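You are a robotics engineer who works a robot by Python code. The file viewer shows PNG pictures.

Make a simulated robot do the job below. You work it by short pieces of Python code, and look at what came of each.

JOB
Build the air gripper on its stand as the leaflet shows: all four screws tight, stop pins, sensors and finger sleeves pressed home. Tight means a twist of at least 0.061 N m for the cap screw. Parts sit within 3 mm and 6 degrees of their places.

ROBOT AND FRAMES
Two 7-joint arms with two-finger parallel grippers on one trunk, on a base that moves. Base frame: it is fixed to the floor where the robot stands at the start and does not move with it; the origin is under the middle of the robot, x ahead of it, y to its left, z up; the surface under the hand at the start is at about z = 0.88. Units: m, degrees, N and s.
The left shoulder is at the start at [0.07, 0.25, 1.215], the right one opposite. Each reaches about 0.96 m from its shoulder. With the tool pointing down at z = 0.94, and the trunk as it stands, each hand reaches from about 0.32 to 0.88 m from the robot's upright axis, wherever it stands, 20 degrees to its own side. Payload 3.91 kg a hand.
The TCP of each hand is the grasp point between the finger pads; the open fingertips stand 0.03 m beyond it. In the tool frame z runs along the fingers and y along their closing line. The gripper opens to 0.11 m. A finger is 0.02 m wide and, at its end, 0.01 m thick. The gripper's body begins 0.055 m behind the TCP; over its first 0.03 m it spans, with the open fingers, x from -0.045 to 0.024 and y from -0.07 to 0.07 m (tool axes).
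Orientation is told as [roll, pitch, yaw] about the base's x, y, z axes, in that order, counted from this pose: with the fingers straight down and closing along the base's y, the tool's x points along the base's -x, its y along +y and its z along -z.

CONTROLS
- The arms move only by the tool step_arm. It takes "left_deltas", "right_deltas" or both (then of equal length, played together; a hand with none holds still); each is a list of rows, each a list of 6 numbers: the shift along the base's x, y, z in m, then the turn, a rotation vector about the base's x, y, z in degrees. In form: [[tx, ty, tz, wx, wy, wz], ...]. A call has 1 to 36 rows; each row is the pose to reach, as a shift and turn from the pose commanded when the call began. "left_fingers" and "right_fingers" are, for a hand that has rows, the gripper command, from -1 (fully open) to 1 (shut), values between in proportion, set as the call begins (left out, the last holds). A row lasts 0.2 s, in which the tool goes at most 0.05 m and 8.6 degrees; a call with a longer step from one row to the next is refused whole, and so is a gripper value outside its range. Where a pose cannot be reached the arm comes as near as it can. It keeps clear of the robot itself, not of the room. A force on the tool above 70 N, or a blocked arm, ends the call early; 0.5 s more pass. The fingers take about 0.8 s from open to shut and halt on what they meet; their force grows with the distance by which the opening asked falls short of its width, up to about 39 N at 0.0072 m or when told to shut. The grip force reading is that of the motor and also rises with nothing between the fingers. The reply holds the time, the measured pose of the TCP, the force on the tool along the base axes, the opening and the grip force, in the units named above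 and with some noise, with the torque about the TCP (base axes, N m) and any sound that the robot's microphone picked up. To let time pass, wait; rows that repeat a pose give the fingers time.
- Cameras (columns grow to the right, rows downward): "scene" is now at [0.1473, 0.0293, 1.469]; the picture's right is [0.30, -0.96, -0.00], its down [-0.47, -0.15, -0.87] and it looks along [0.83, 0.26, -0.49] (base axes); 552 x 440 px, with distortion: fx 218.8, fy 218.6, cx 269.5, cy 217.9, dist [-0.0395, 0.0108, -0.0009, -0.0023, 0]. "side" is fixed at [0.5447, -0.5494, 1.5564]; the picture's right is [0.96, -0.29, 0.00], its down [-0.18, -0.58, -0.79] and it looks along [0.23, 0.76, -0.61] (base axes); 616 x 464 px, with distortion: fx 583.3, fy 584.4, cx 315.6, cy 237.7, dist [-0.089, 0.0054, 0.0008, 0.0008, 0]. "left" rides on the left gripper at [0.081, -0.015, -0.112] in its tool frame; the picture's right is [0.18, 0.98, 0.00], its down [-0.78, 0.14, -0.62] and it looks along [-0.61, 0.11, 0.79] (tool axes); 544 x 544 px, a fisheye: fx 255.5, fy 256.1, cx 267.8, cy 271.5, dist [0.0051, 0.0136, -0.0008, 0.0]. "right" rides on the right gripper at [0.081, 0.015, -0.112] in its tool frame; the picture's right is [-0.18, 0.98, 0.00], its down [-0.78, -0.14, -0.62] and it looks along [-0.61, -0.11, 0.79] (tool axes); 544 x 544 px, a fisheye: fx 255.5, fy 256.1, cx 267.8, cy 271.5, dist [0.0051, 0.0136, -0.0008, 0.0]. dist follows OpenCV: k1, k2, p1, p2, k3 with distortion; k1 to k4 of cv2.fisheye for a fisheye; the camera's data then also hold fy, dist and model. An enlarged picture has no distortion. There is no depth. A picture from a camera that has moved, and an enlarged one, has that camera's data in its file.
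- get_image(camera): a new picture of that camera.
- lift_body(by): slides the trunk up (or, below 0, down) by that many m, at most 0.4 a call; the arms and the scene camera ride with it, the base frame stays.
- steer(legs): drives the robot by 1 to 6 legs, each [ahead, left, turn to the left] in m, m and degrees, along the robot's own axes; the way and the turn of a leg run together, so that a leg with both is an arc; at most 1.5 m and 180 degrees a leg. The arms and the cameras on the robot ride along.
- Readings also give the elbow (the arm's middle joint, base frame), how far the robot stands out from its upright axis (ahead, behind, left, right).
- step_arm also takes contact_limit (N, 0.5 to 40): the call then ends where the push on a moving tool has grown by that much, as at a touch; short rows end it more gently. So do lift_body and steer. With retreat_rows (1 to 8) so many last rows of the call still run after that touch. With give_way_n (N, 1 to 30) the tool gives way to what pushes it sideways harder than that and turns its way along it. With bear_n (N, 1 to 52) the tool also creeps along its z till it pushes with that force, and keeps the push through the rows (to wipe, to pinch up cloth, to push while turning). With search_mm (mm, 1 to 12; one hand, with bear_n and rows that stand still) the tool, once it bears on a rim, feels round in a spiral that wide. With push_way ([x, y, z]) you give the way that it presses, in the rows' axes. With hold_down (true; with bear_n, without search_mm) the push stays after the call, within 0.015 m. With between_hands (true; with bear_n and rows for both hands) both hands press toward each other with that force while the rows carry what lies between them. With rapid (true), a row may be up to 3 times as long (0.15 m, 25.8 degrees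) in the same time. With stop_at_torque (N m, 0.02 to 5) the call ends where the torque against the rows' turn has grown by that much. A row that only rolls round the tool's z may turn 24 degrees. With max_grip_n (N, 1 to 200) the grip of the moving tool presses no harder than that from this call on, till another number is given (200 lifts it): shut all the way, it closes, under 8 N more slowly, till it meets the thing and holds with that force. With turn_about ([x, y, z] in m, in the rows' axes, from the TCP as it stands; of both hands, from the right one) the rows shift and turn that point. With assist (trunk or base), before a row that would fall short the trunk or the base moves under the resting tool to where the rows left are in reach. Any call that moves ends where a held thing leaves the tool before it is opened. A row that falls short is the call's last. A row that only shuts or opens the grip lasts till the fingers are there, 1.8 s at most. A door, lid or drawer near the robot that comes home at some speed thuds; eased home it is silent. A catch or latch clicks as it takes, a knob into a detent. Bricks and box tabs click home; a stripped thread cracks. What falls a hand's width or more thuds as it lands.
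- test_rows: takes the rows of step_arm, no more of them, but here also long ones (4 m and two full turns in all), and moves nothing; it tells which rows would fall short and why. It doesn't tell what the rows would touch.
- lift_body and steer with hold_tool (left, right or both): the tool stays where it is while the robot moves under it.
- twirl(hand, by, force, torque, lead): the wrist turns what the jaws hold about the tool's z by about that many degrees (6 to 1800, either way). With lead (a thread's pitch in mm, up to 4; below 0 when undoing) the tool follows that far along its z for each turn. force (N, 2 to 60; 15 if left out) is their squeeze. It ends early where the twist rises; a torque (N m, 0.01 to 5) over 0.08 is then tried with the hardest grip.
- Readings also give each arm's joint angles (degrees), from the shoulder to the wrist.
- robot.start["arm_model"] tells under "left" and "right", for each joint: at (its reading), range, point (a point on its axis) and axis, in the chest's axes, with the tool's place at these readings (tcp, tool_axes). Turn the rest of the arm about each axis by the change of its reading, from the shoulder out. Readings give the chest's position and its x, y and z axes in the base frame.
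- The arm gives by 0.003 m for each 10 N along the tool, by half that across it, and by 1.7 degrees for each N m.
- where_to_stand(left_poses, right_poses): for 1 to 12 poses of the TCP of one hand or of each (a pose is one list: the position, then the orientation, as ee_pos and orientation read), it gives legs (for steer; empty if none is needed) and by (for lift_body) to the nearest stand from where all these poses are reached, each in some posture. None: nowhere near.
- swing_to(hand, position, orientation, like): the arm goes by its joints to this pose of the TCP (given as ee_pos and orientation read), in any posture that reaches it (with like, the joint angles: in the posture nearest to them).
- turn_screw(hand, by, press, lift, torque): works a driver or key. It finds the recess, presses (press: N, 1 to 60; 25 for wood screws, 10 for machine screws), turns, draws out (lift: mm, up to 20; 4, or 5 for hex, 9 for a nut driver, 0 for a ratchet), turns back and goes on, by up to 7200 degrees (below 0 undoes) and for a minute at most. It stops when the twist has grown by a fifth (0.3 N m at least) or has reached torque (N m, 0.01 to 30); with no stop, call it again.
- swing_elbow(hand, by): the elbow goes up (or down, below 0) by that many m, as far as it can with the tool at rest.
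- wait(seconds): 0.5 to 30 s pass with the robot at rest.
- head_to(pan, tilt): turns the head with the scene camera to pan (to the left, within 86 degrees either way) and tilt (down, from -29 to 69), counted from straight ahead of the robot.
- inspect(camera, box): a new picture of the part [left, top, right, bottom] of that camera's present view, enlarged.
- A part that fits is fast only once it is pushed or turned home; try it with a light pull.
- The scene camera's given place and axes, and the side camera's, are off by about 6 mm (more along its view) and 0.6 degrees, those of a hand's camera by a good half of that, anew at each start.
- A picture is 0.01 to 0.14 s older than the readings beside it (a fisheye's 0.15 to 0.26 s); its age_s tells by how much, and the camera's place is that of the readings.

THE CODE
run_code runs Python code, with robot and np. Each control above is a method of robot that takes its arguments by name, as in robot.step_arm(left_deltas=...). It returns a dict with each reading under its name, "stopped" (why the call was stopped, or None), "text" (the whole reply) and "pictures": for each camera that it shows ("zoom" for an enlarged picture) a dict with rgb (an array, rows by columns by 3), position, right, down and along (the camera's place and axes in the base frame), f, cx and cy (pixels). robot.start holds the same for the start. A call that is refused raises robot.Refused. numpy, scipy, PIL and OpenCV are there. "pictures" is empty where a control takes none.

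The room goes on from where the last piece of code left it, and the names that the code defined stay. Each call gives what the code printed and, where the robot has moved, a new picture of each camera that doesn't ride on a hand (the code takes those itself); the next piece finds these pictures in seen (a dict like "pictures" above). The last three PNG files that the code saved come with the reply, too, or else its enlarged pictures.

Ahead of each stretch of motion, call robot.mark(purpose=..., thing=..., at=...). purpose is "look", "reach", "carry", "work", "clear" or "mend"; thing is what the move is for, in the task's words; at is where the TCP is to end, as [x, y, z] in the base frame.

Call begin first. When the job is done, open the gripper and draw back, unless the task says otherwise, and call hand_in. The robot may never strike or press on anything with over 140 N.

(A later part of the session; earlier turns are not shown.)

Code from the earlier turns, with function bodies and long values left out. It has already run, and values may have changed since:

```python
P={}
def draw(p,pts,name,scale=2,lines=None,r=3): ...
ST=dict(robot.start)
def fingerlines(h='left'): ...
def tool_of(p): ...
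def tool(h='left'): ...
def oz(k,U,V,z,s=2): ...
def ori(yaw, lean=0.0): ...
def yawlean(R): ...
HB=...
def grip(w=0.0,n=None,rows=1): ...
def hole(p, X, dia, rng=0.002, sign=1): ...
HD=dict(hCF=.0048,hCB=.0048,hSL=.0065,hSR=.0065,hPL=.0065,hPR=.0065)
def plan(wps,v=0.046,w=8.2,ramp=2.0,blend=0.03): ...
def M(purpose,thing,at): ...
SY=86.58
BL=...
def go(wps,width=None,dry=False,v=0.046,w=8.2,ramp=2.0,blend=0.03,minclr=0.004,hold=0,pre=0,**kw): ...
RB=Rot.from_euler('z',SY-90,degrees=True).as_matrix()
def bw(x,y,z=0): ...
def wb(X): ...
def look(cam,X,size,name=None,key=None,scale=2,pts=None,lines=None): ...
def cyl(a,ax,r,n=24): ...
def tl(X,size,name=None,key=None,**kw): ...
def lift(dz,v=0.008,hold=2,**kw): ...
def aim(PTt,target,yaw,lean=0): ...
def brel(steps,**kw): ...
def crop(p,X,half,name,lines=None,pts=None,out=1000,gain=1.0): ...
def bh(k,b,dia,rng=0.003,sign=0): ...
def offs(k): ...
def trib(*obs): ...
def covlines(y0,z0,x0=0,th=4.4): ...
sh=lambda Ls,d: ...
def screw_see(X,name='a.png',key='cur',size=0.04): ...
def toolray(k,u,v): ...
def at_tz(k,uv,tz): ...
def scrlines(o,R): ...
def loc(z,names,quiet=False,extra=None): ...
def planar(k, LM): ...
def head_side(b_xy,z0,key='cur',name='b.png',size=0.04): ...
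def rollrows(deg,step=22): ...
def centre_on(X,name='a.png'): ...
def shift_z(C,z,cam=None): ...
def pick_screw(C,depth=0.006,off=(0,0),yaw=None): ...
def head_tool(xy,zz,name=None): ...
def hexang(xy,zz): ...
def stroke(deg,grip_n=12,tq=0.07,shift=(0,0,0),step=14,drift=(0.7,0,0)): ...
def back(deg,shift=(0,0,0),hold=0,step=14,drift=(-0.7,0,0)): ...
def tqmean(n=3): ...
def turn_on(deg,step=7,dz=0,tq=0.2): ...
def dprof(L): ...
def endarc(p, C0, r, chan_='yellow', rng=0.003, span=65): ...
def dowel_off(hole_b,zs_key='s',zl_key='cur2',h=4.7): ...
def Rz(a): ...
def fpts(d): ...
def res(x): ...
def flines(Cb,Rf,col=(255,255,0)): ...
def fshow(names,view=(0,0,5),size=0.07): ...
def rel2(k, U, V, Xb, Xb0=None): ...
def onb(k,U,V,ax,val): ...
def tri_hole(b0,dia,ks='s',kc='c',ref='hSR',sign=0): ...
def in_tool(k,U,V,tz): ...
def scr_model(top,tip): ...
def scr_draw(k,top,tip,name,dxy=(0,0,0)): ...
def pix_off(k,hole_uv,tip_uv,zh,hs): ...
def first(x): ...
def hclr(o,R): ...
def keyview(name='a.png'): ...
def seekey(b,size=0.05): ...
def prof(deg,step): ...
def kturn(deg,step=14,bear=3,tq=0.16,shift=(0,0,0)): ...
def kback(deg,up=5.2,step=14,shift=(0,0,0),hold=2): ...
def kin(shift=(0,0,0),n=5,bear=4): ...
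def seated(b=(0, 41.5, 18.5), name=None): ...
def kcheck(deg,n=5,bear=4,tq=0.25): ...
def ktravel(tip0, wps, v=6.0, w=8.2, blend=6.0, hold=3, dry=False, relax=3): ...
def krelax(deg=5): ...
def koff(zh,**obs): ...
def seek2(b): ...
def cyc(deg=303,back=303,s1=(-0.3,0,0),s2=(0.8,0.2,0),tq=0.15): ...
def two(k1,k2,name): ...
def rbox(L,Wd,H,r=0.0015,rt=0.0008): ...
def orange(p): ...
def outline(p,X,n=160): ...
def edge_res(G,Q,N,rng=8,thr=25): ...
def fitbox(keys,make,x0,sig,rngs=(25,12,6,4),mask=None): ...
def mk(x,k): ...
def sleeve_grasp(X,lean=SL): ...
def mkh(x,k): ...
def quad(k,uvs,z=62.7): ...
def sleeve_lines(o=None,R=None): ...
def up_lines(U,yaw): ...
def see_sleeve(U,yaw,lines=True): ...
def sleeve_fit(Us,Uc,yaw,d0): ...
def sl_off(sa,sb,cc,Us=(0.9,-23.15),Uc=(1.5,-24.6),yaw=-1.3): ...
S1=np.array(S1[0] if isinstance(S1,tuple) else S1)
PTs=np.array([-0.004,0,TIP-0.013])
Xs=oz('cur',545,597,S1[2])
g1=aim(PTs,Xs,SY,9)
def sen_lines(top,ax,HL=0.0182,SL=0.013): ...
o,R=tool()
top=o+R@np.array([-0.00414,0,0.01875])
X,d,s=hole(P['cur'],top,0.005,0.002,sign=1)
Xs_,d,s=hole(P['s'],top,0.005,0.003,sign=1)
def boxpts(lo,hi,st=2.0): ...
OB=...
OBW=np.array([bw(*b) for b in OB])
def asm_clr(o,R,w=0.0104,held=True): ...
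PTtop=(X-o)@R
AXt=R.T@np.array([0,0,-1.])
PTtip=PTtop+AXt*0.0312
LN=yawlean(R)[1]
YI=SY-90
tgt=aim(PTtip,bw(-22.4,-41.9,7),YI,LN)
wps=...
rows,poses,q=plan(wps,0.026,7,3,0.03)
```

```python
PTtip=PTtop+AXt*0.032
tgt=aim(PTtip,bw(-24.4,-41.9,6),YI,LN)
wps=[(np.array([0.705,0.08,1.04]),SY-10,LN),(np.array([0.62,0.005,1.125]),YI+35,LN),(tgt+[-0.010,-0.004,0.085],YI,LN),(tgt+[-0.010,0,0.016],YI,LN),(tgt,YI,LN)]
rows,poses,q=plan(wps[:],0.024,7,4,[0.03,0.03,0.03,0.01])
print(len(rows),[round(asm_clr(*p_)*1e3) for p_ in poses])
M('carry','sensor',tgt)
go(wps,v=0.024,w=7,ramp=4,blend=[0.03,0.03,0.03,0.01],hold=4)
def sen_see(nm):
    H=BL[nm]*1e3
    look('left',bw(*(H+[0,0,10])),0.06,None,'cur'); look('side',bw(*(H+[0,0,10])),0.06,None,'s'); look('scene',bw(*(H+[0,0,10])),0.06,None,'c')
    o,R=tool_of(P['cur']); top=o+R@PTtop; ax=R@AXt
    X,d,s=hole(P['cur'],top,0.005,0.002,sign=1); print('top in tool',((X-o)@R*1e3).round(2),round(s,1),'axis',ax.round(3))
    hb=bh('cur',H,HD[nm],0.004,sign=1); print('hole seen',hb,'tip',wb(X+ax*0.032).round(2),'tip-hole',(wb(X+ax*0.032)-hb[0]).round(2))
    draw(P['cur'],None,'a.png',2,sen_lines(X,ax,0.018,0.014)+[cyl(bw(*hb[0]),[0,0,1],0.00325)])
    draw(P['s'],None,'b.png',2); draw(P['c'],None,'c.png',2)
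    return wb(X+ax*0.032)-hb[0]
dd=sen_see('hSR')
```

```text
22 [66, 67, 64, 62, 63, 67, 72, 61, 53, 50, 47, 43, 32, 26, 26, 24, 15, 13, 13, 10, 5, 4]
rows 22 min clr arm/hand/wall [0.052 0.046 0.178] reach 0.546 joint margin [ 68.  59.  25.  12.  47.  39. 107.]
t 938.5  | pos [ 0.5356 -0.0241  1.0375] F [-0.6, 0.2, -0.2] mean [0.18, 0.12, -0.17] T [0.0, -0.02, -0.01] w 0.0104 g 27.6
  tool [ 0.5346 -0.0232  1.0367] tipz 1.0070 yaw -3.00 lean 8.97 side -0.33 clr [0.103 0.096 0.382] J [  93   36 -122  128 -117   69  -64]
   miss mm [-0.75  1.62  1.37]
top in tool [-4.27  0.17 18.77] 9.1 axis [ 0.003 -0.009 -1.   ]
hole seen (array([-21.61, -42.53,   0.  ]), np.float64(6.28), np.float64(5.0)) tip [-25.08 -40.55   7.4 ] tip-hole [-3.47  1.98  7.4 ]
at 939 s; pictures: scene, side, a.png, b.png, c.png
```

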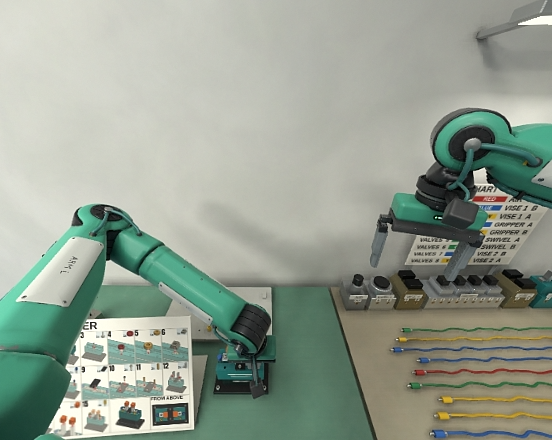

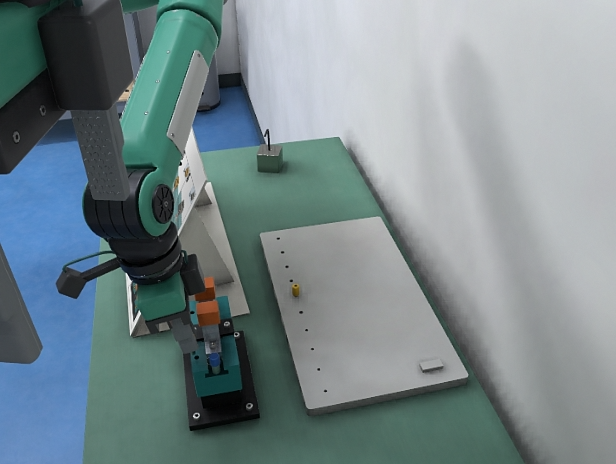

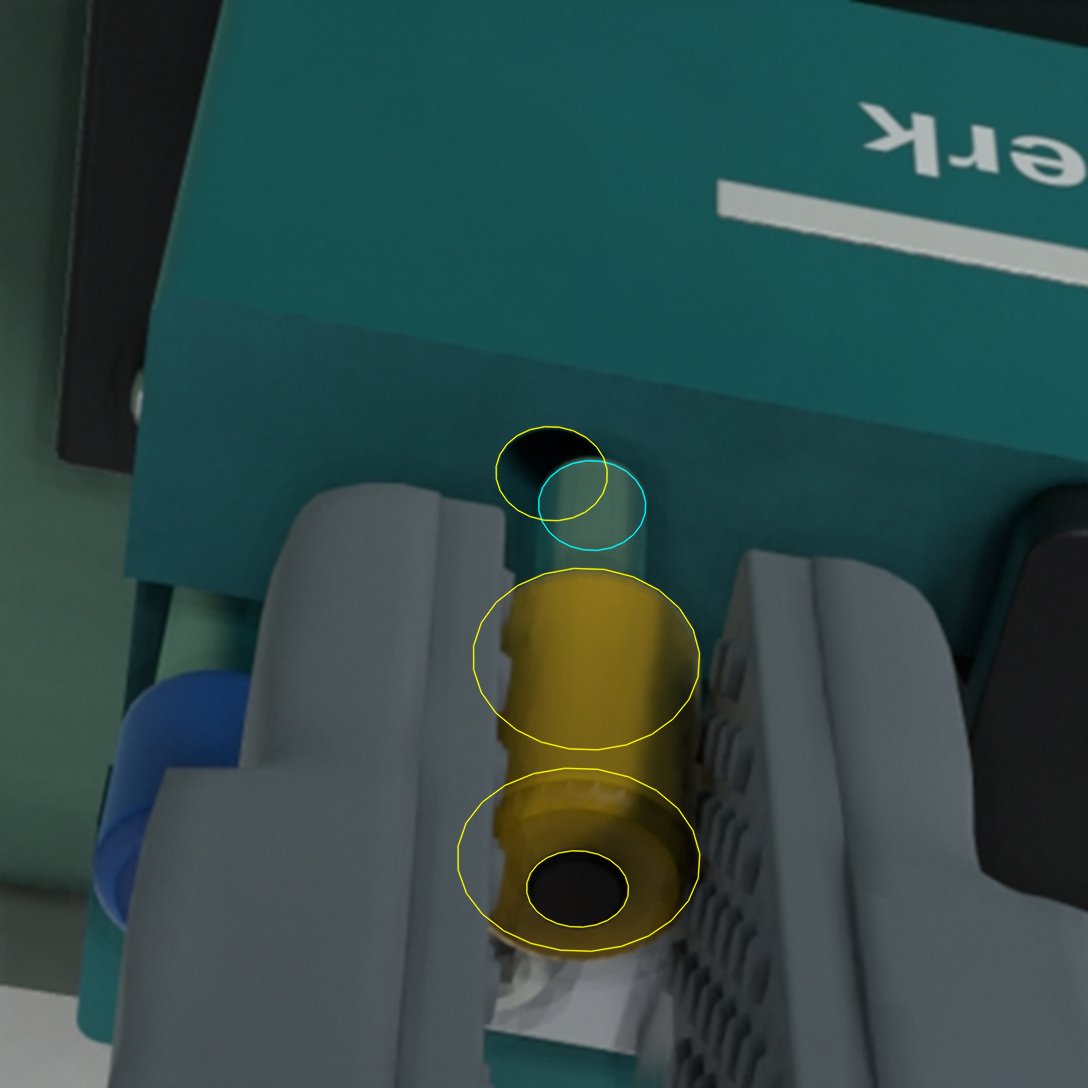

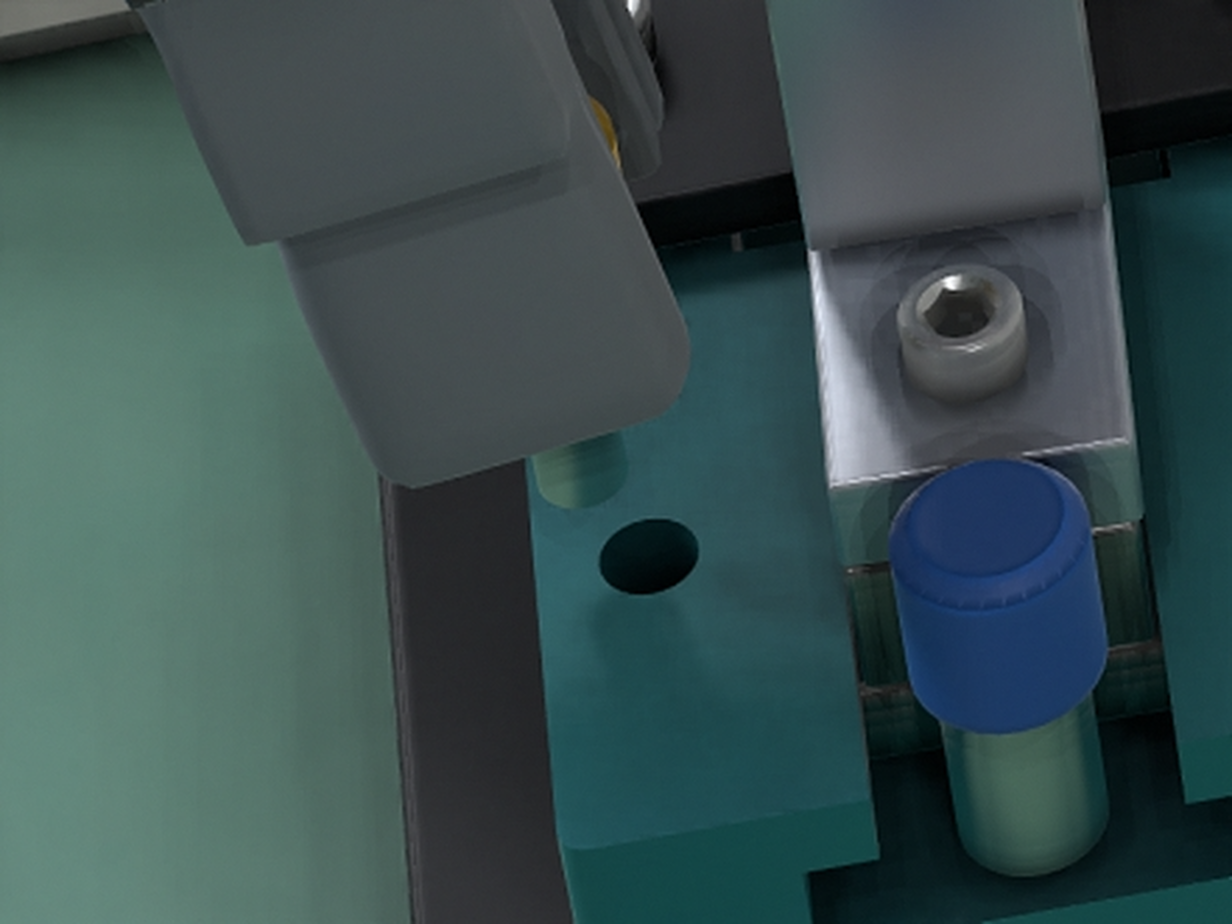

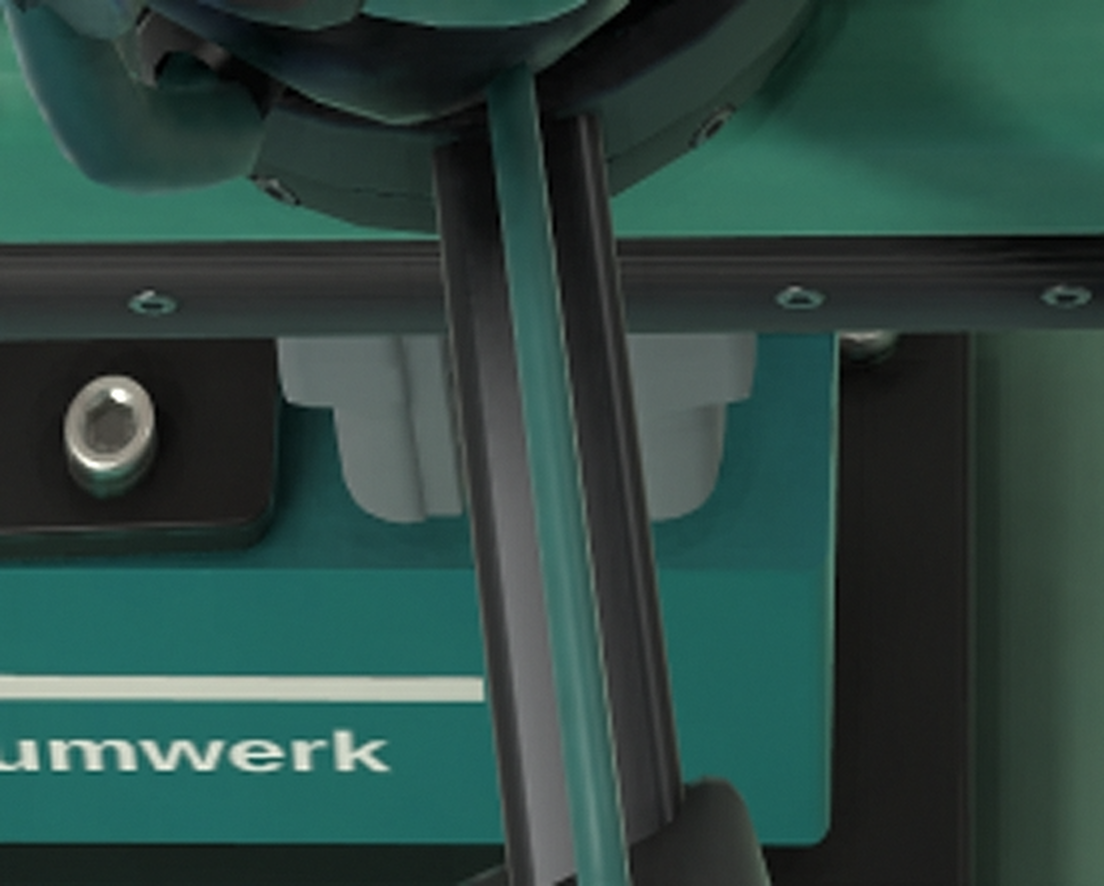

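```python
x=koff(0,cur=((552,473),(592,504)),s=((649,556),(582,476)))
M('carry','sensor',tool()[0]+RB@np.array([-x[0],-x[1],-x[2]+2])*1e-3)
d=np.array([-x[0],-x[1],-(x[2]-2.2)])
brel([d*[0.6,0.6,0.3],d*[1,1,0.7],d,d,d,d])
dd=sen_see('hSR')
```

```text
tip - socket [-3.29  1.87  6.88] res [-0.14 -0.13  0.14  0.13]
t 939.8  | pos [ 0.5385 -0.0248  1.0323] F [-0.3, -0.3, -0.3] mean [0.07, -0.29, -0.39] T [0.0, -0.01, -0.01] w 0.0104 g 28.3
  tool [ 0.538  -0.0249  1.0319] tipz 1.0022 yaw -2.95 lean 8.96 side -0.35 clr [0.099 0.097 0.379] J [  92   36 -122  127 -117   68  -64]
top in tool [-4.27  0.17 18.77] 9.2 axis [ 0.003 -0.01  -1.   ]
hole seen (array([-21.93, -42.93,   0.  ]), np.float64(6.48), np.float64(4.7)) tip [-21.61 -42.     2.58] tip-hole [0.32 0.93 2.58]
at 940 s; pictures: scene, side, a.png, b.png, c.png
```

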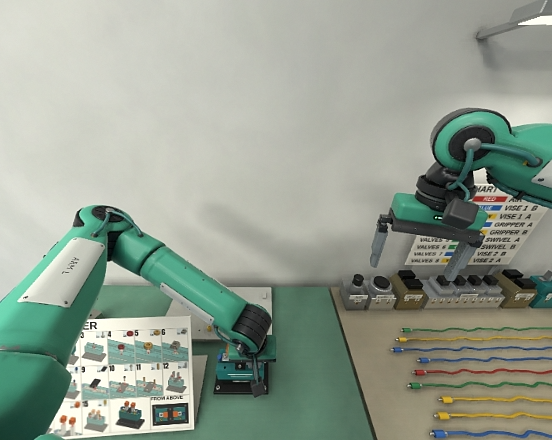

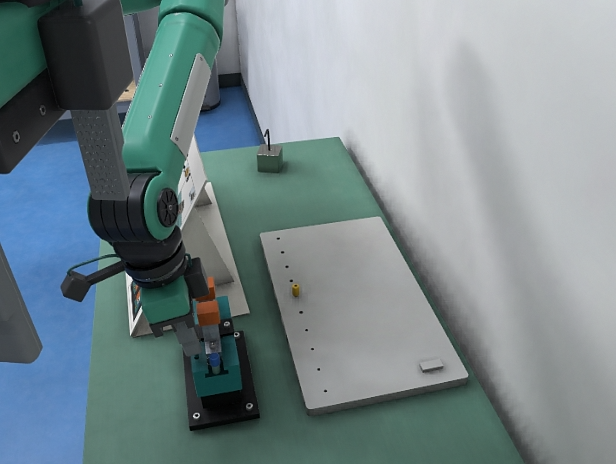

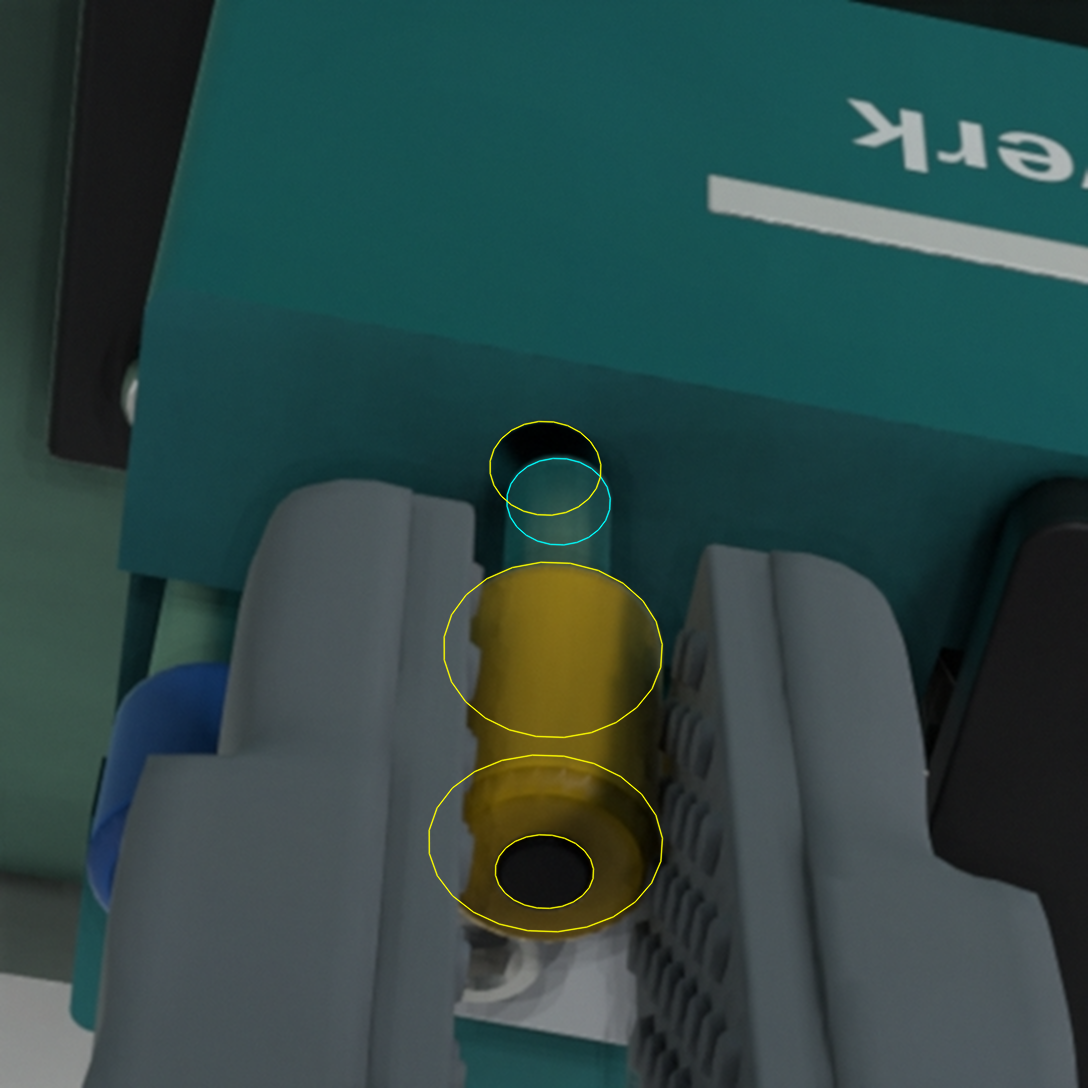

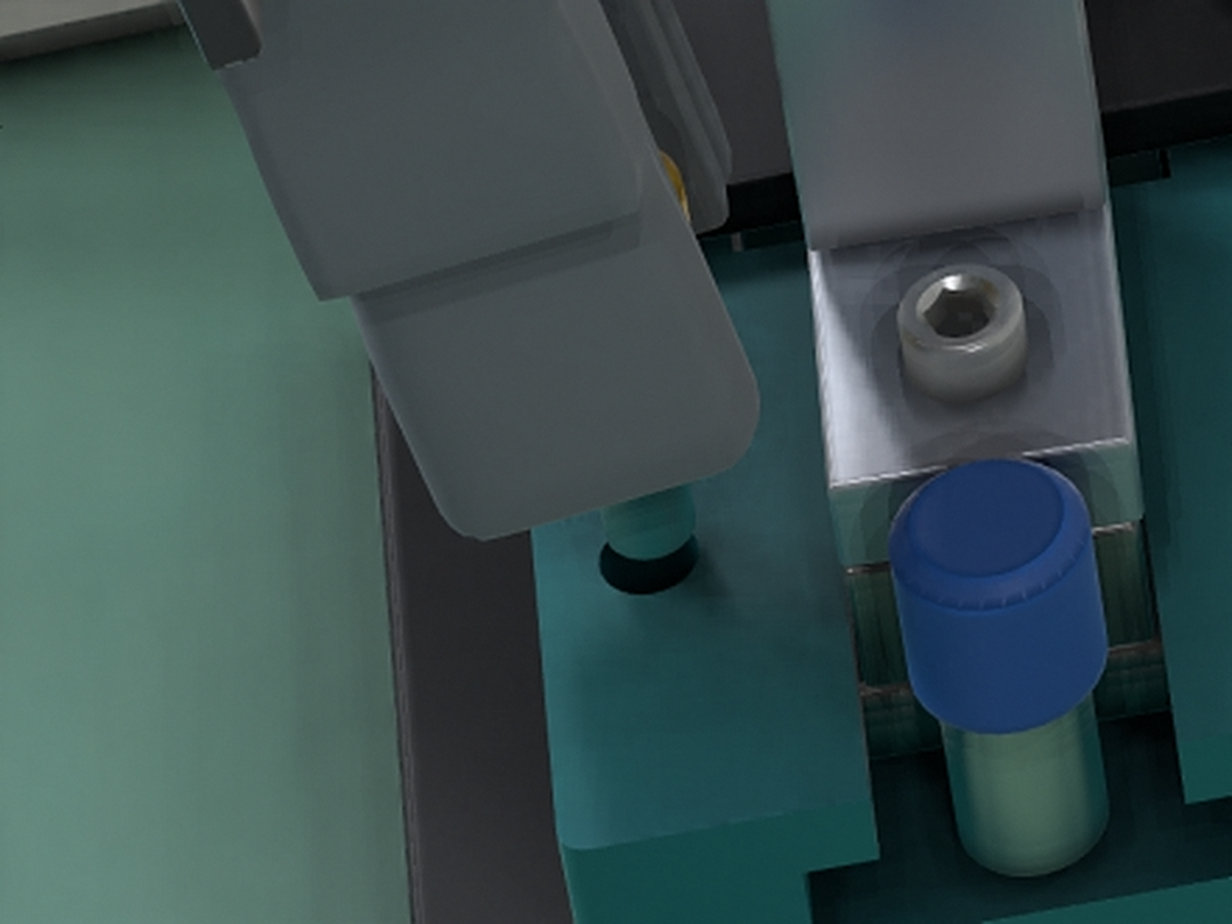

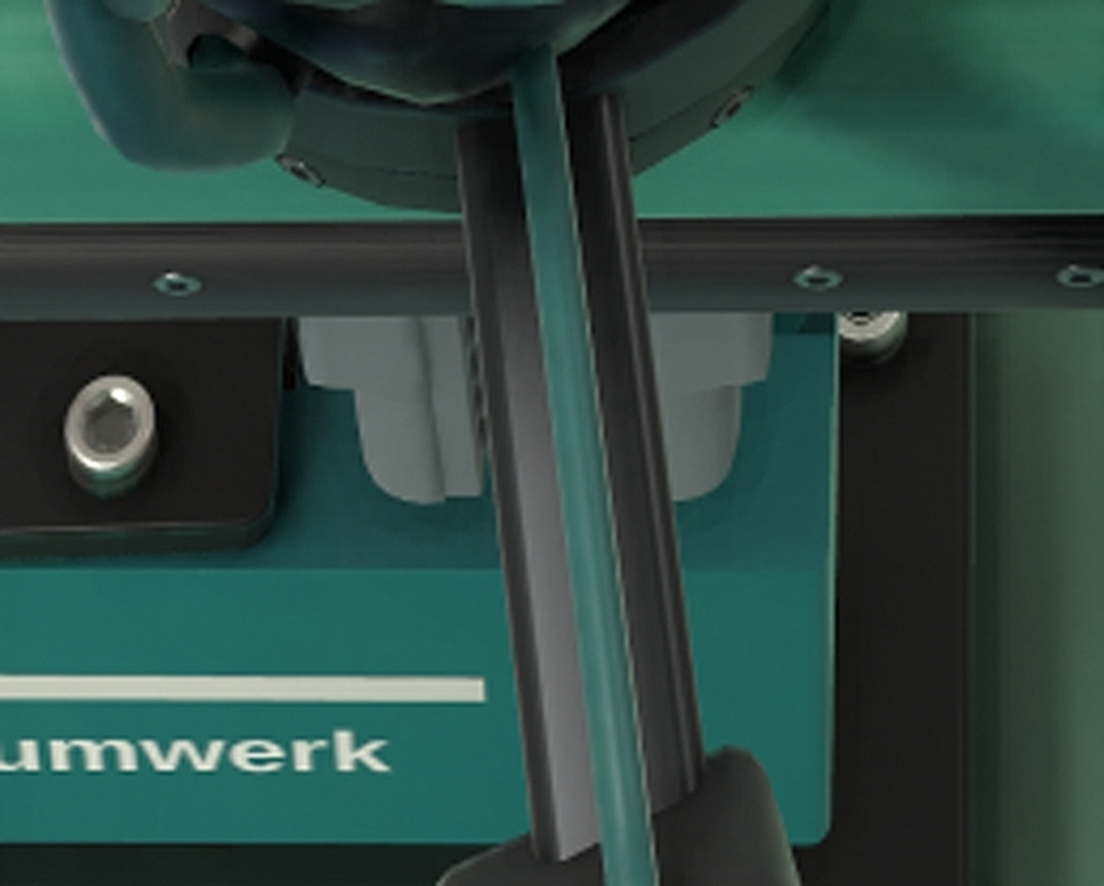

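```python
x=koff(0,cur=((546,468),(558,501)),s=((649,556),(649,526)))
Z0=tool()[0][2]-x[2]*1e-3   # tool height with the shank tip at the hole's mouth
print('Z0',Z0)
c=np.array([-x[0],-x[1],0])
M('work','sensor',tool()[0]+RB@np.array([c[0],c[1],-x[2]-14])*1e-3)
r=brel([c+[0,0,-0.3],c+[0,0,-1.0]]+[c+[0,0,-zz] for zz in (2,3,4,5.5,7,9,11,12.5,14,15.5,17,18.5,20)],contact_limit=5)
print('depth',(Z0-tool()[0][2])*1e3)
dd=sen_see('hSR')
```

```text
tip - socket [0.46 0.77 2.18] res [-0.14 -0.13  0.14  0.13]
Z0 1.0296747360635166
t 941.6 STOP stopped in row 6 (left hand): the force on the tool changed by as much as was asked; the commanded pose now li | pos [ 0.5376 -0.0268  1.0307] F [0.1, 1.1, 0.8] mean None T [0.04, -0.02, -0.03] w 0.0104 g 28.5
  tool [ 0.5378 -0.0259  1.0314] tipz 1.0018 yaw -2.99 lean 9.00 side -0.24 clr [0.1   0.098 0.379] J [  92   36 -122  127 -117   68  -64]
depth -1.7701526844351445
top in tool [-4.24  0.14 18.77] 9.5 axis [ 0.003 -0.008 -1.   ]
hole seen (array([-15.27, -46.6 ,   0.  ]), np.float64(0.73), np.float64(6.6)) tip [-21.77 -42.95   2.17] tip-hole [-6.5   3.65  2.17]
at 942 s; pictures: scene, side, a.png, b.png, c.png
```

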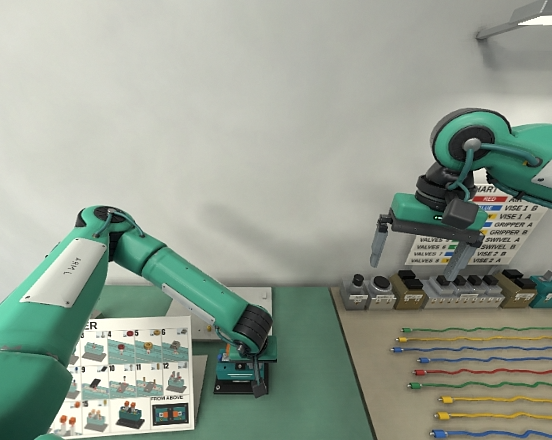

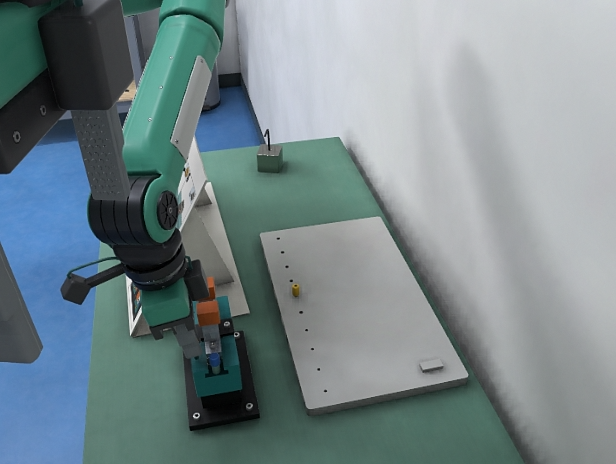

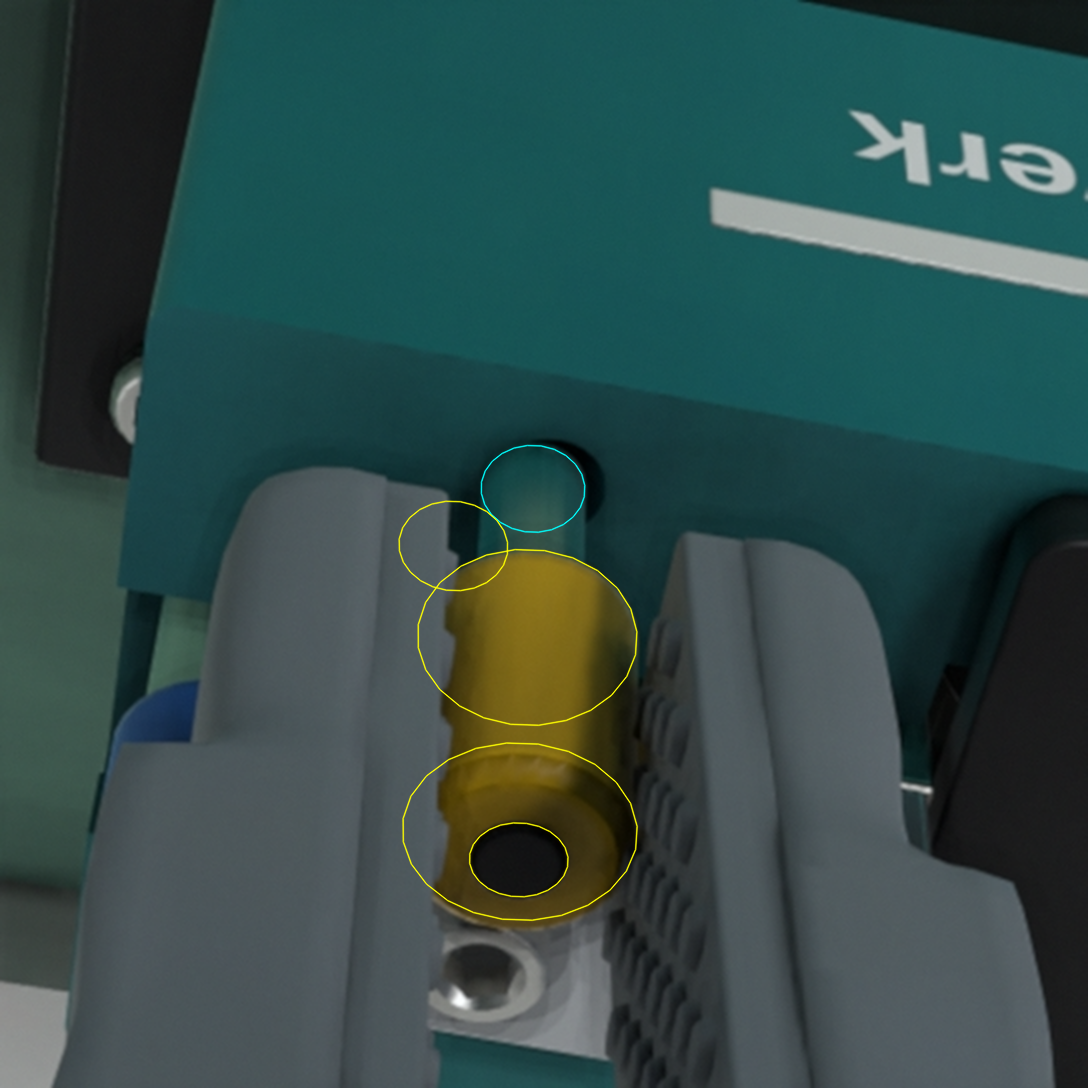

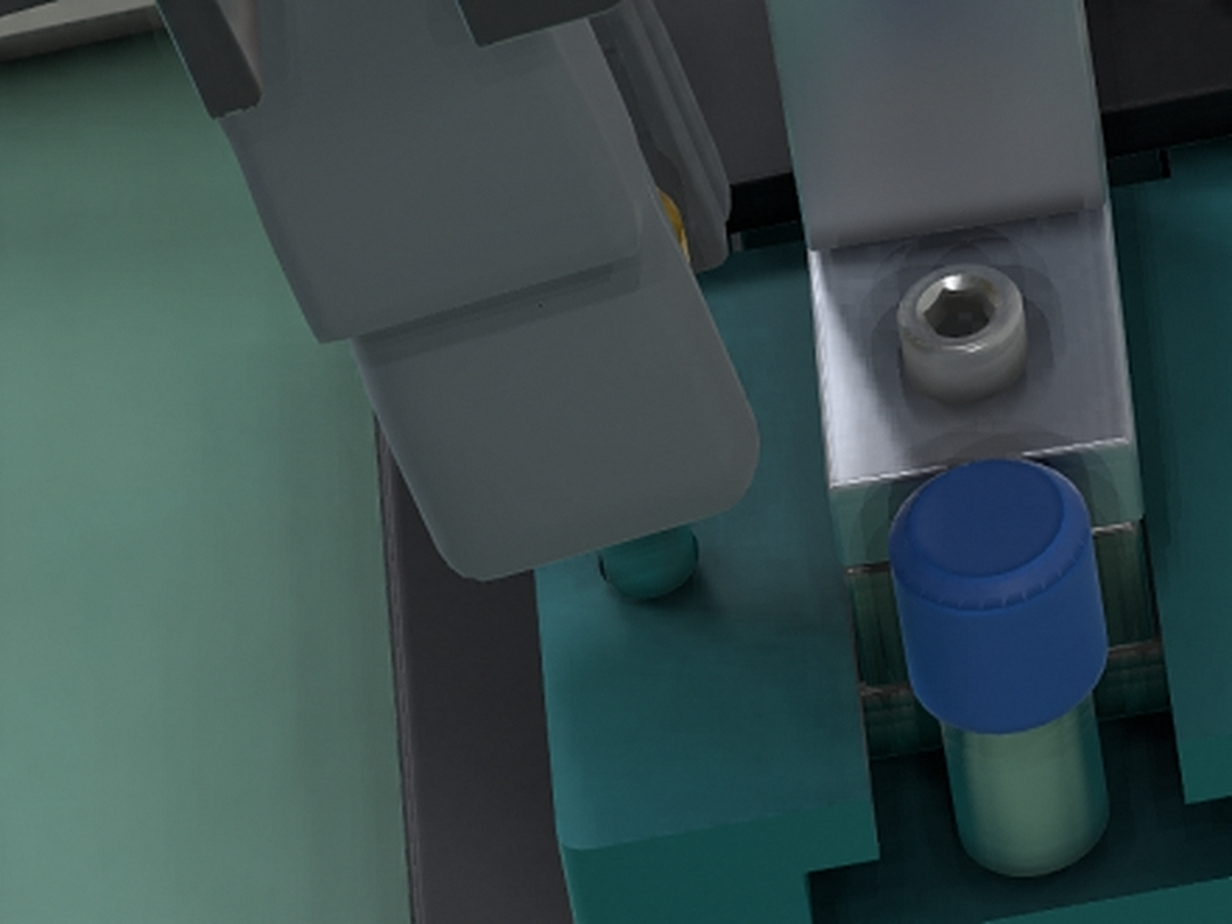

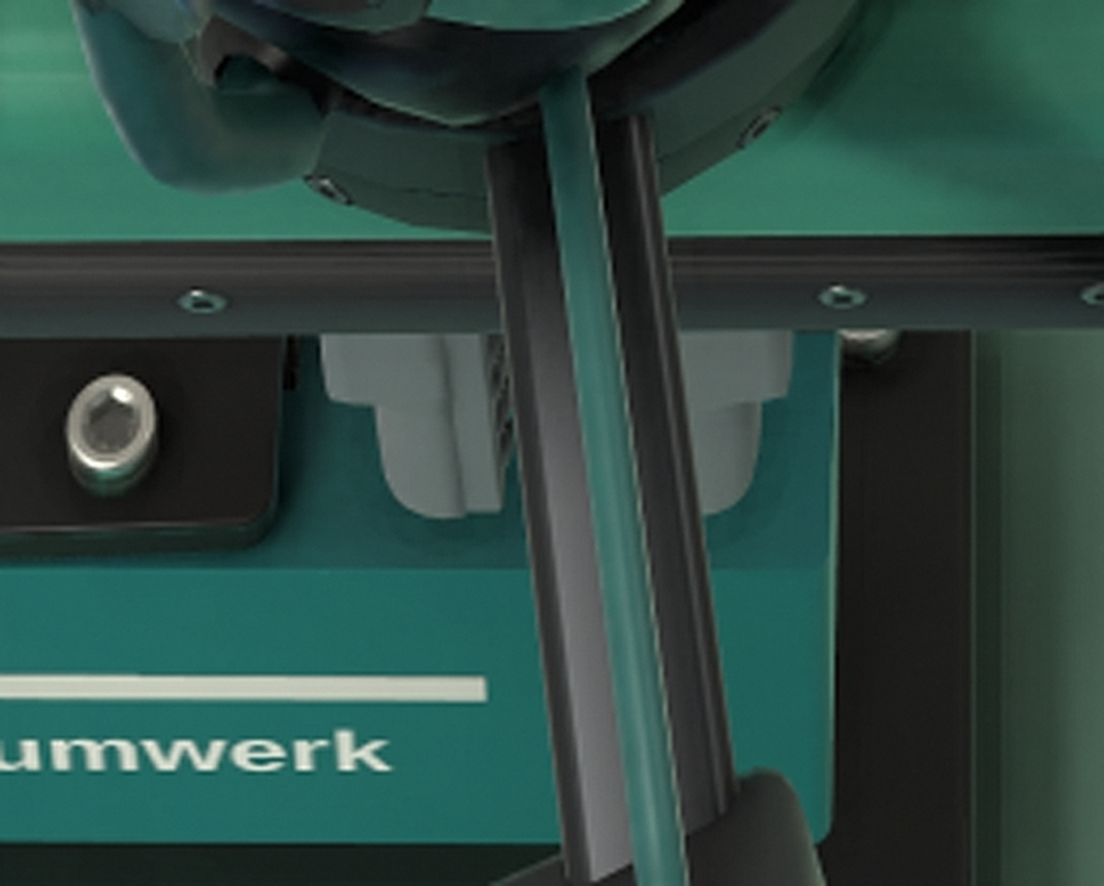

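```python
x=koff(0,cur=((549,486),(533,488)),s=((649,557),(650,566)))
z0=np.array(ST['left_ee_pos'])
r=brel([[0,0.45,0],[0,0.9,0]]+[[0,0.9,0]]*6,bear_n=3,push_way=[0,0,-1])
print('sank',((np.array(ST['left_ee_pos'])-z0)*1e3).round(1))
def sen_pics(nm):
    H=BL[nm]*1e3
    look('left',bw(*(H+[0,0,8])),0.06,'a.png','cur'); look('side',bw(*(H+[0,0,8])),0.06,'b.png','s')
    o,R=tool_of(P['cur']); X,d,s=hole(P['cur'],o+R@PTtop,0.005,0.002,sign=1); print('top in tool',((X-o)@R*1e3).round(2),round(s,1),'top in body',wb(X).round(2))
sen_pics('hSR')
```

```text
tip - socket [ 0.09 -0.98  0.26] res [-0.06 -0.06  0.06  0.06]
t 943.6  | pos [ 0.5386 -0.026   1.0223] F [-0.9, -0.9, 0.1] mean [-0.18, 0.18, 0.04] T [0.01, 0.02, -0.02] w 0.0104 g 28.1
  tool [ 0.5377 -0.0265  1.0225] tipz 0.9928 yaw -2.97 lean 8.85 side -0.29 clr [0.092 0.098 0.379] J [  92   36 -122  127 -118   68  -64]
sank [ 1.   0.8 -8.4]
top in tool [-4.28  0.15 18.77] 9.2 top in body [-21.91 -43.36  25.2 ]
at 944 s; pictures: scene, side, a.png, b.png
```

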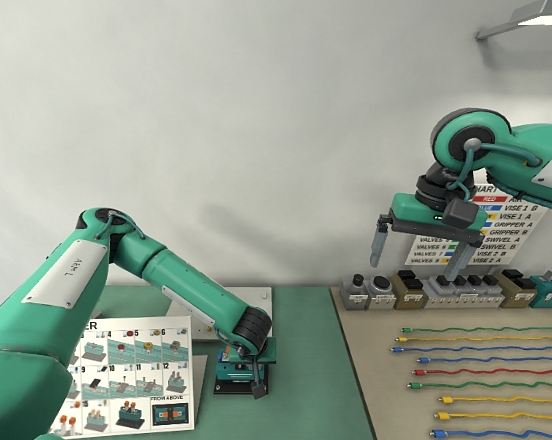

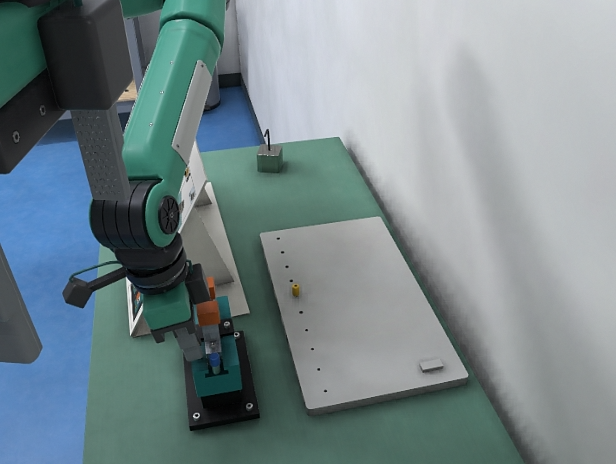

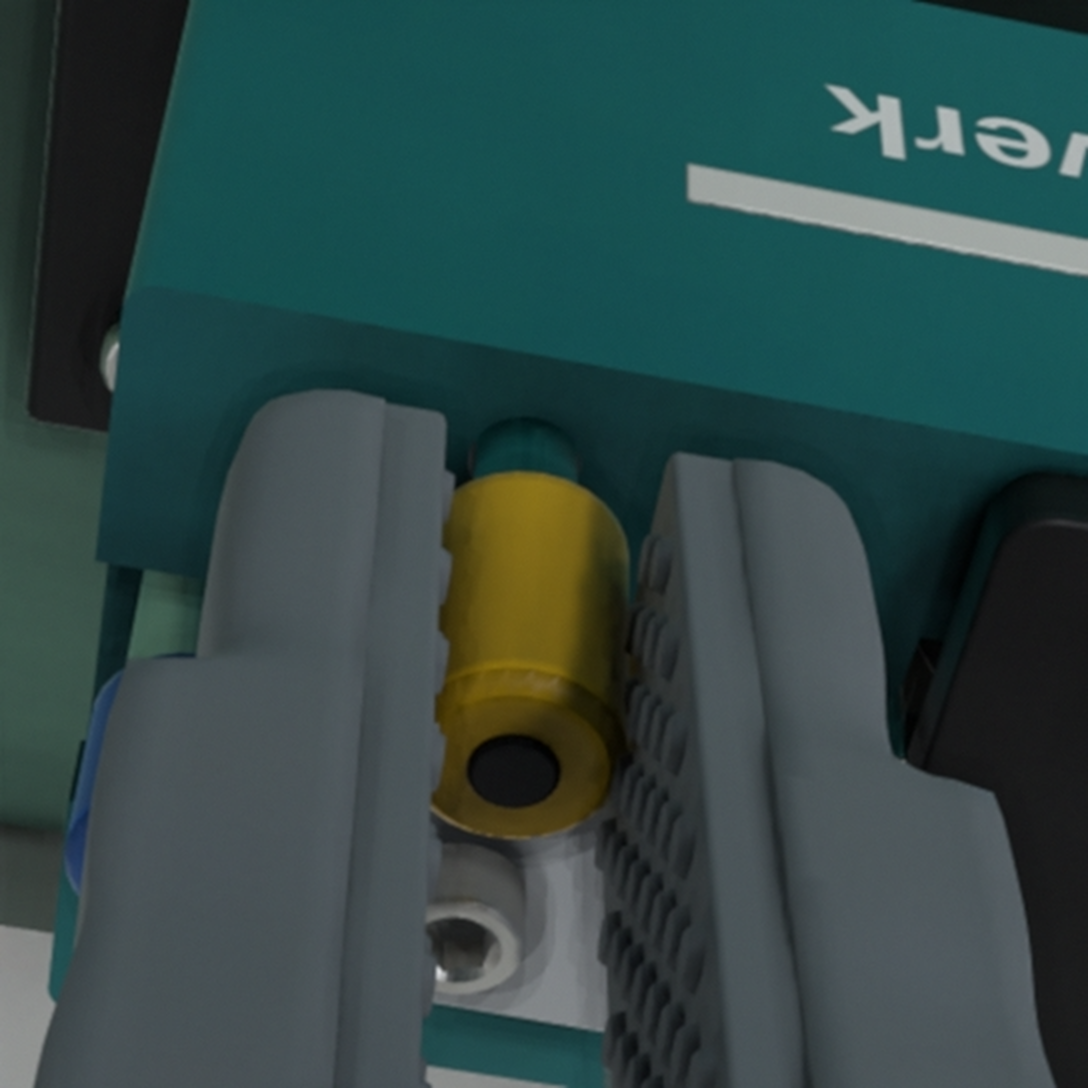

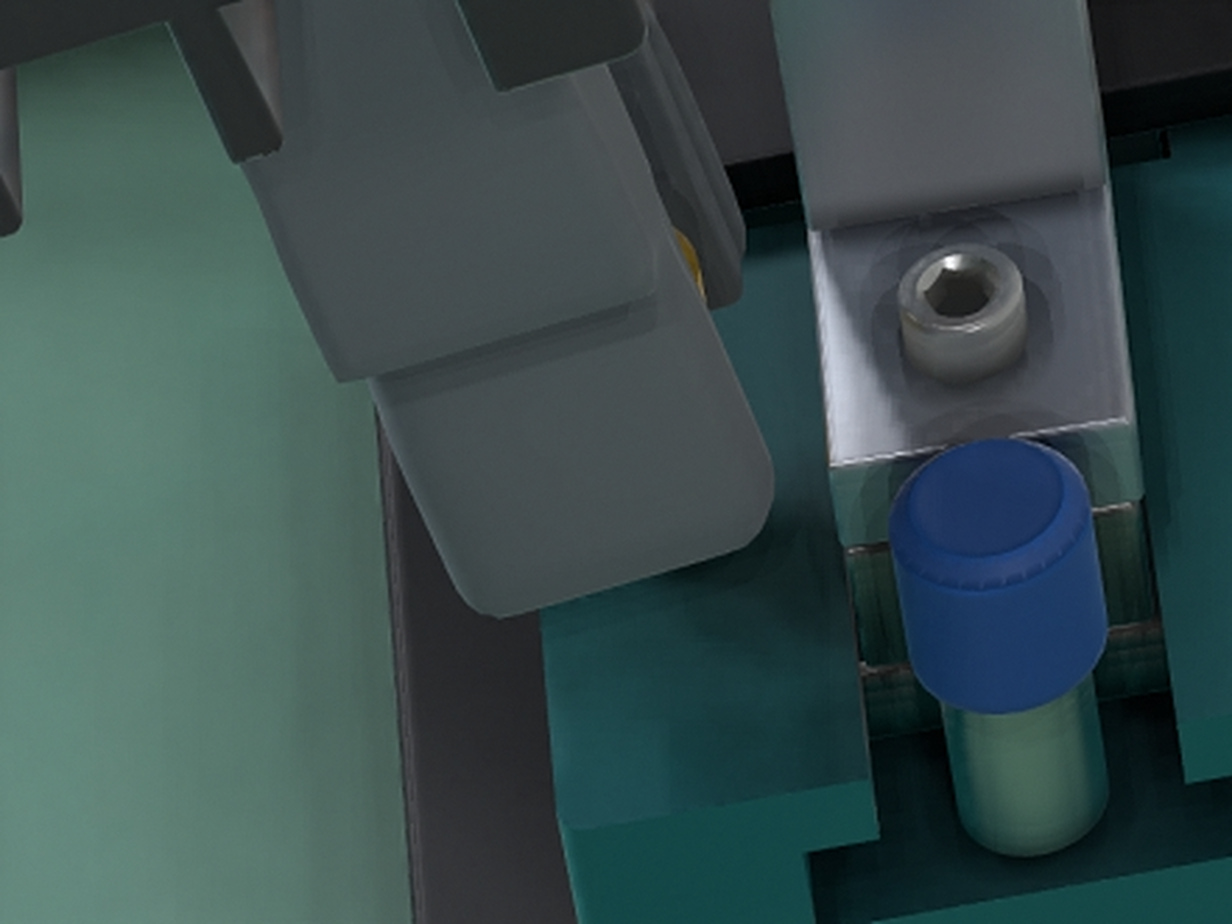

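```python
z1=np.array(ST['left_ee_pos'])
M('work','sensor',tool()[0]+[0,0,-0.006])
r=brel([[0,0,-zz] for zz in (1.5,3,4,5,6,7,8,9,10,11,12)],contact_limit=11)
print('sank',((np.array(ST['left_ee_pos'])-z1)*1e3).round(1))
sen_pics('hSR')
```

```text
t 946.3 STOP stopped in row 11 (left hand): the force on the tool changed by as much as was asked; the commanded pose now l | pos [ 0.5382 -0.0264  1.0164] F [-0.4, 0.7, -0.2] mean None T [0.03, 0.01, 0.03] w 0.0104 g 28.5
   > heard: snap
  tool [ 0.5374 -0.026   1.0169] tipz 0.9873 yaw -2.86 lean 8.90 side -0.22 clr [0.089 0.097 0.379] J [  91   36 -122  126 -119   68  -64]
sank [-0.4 -0.4 -5.9]
top in tool [-4.25  0.12 18.77] 9.5 top in body [-22.29 -42.86  19.61]
at 946 s; pictures: scene, side, a.png, b.png
```

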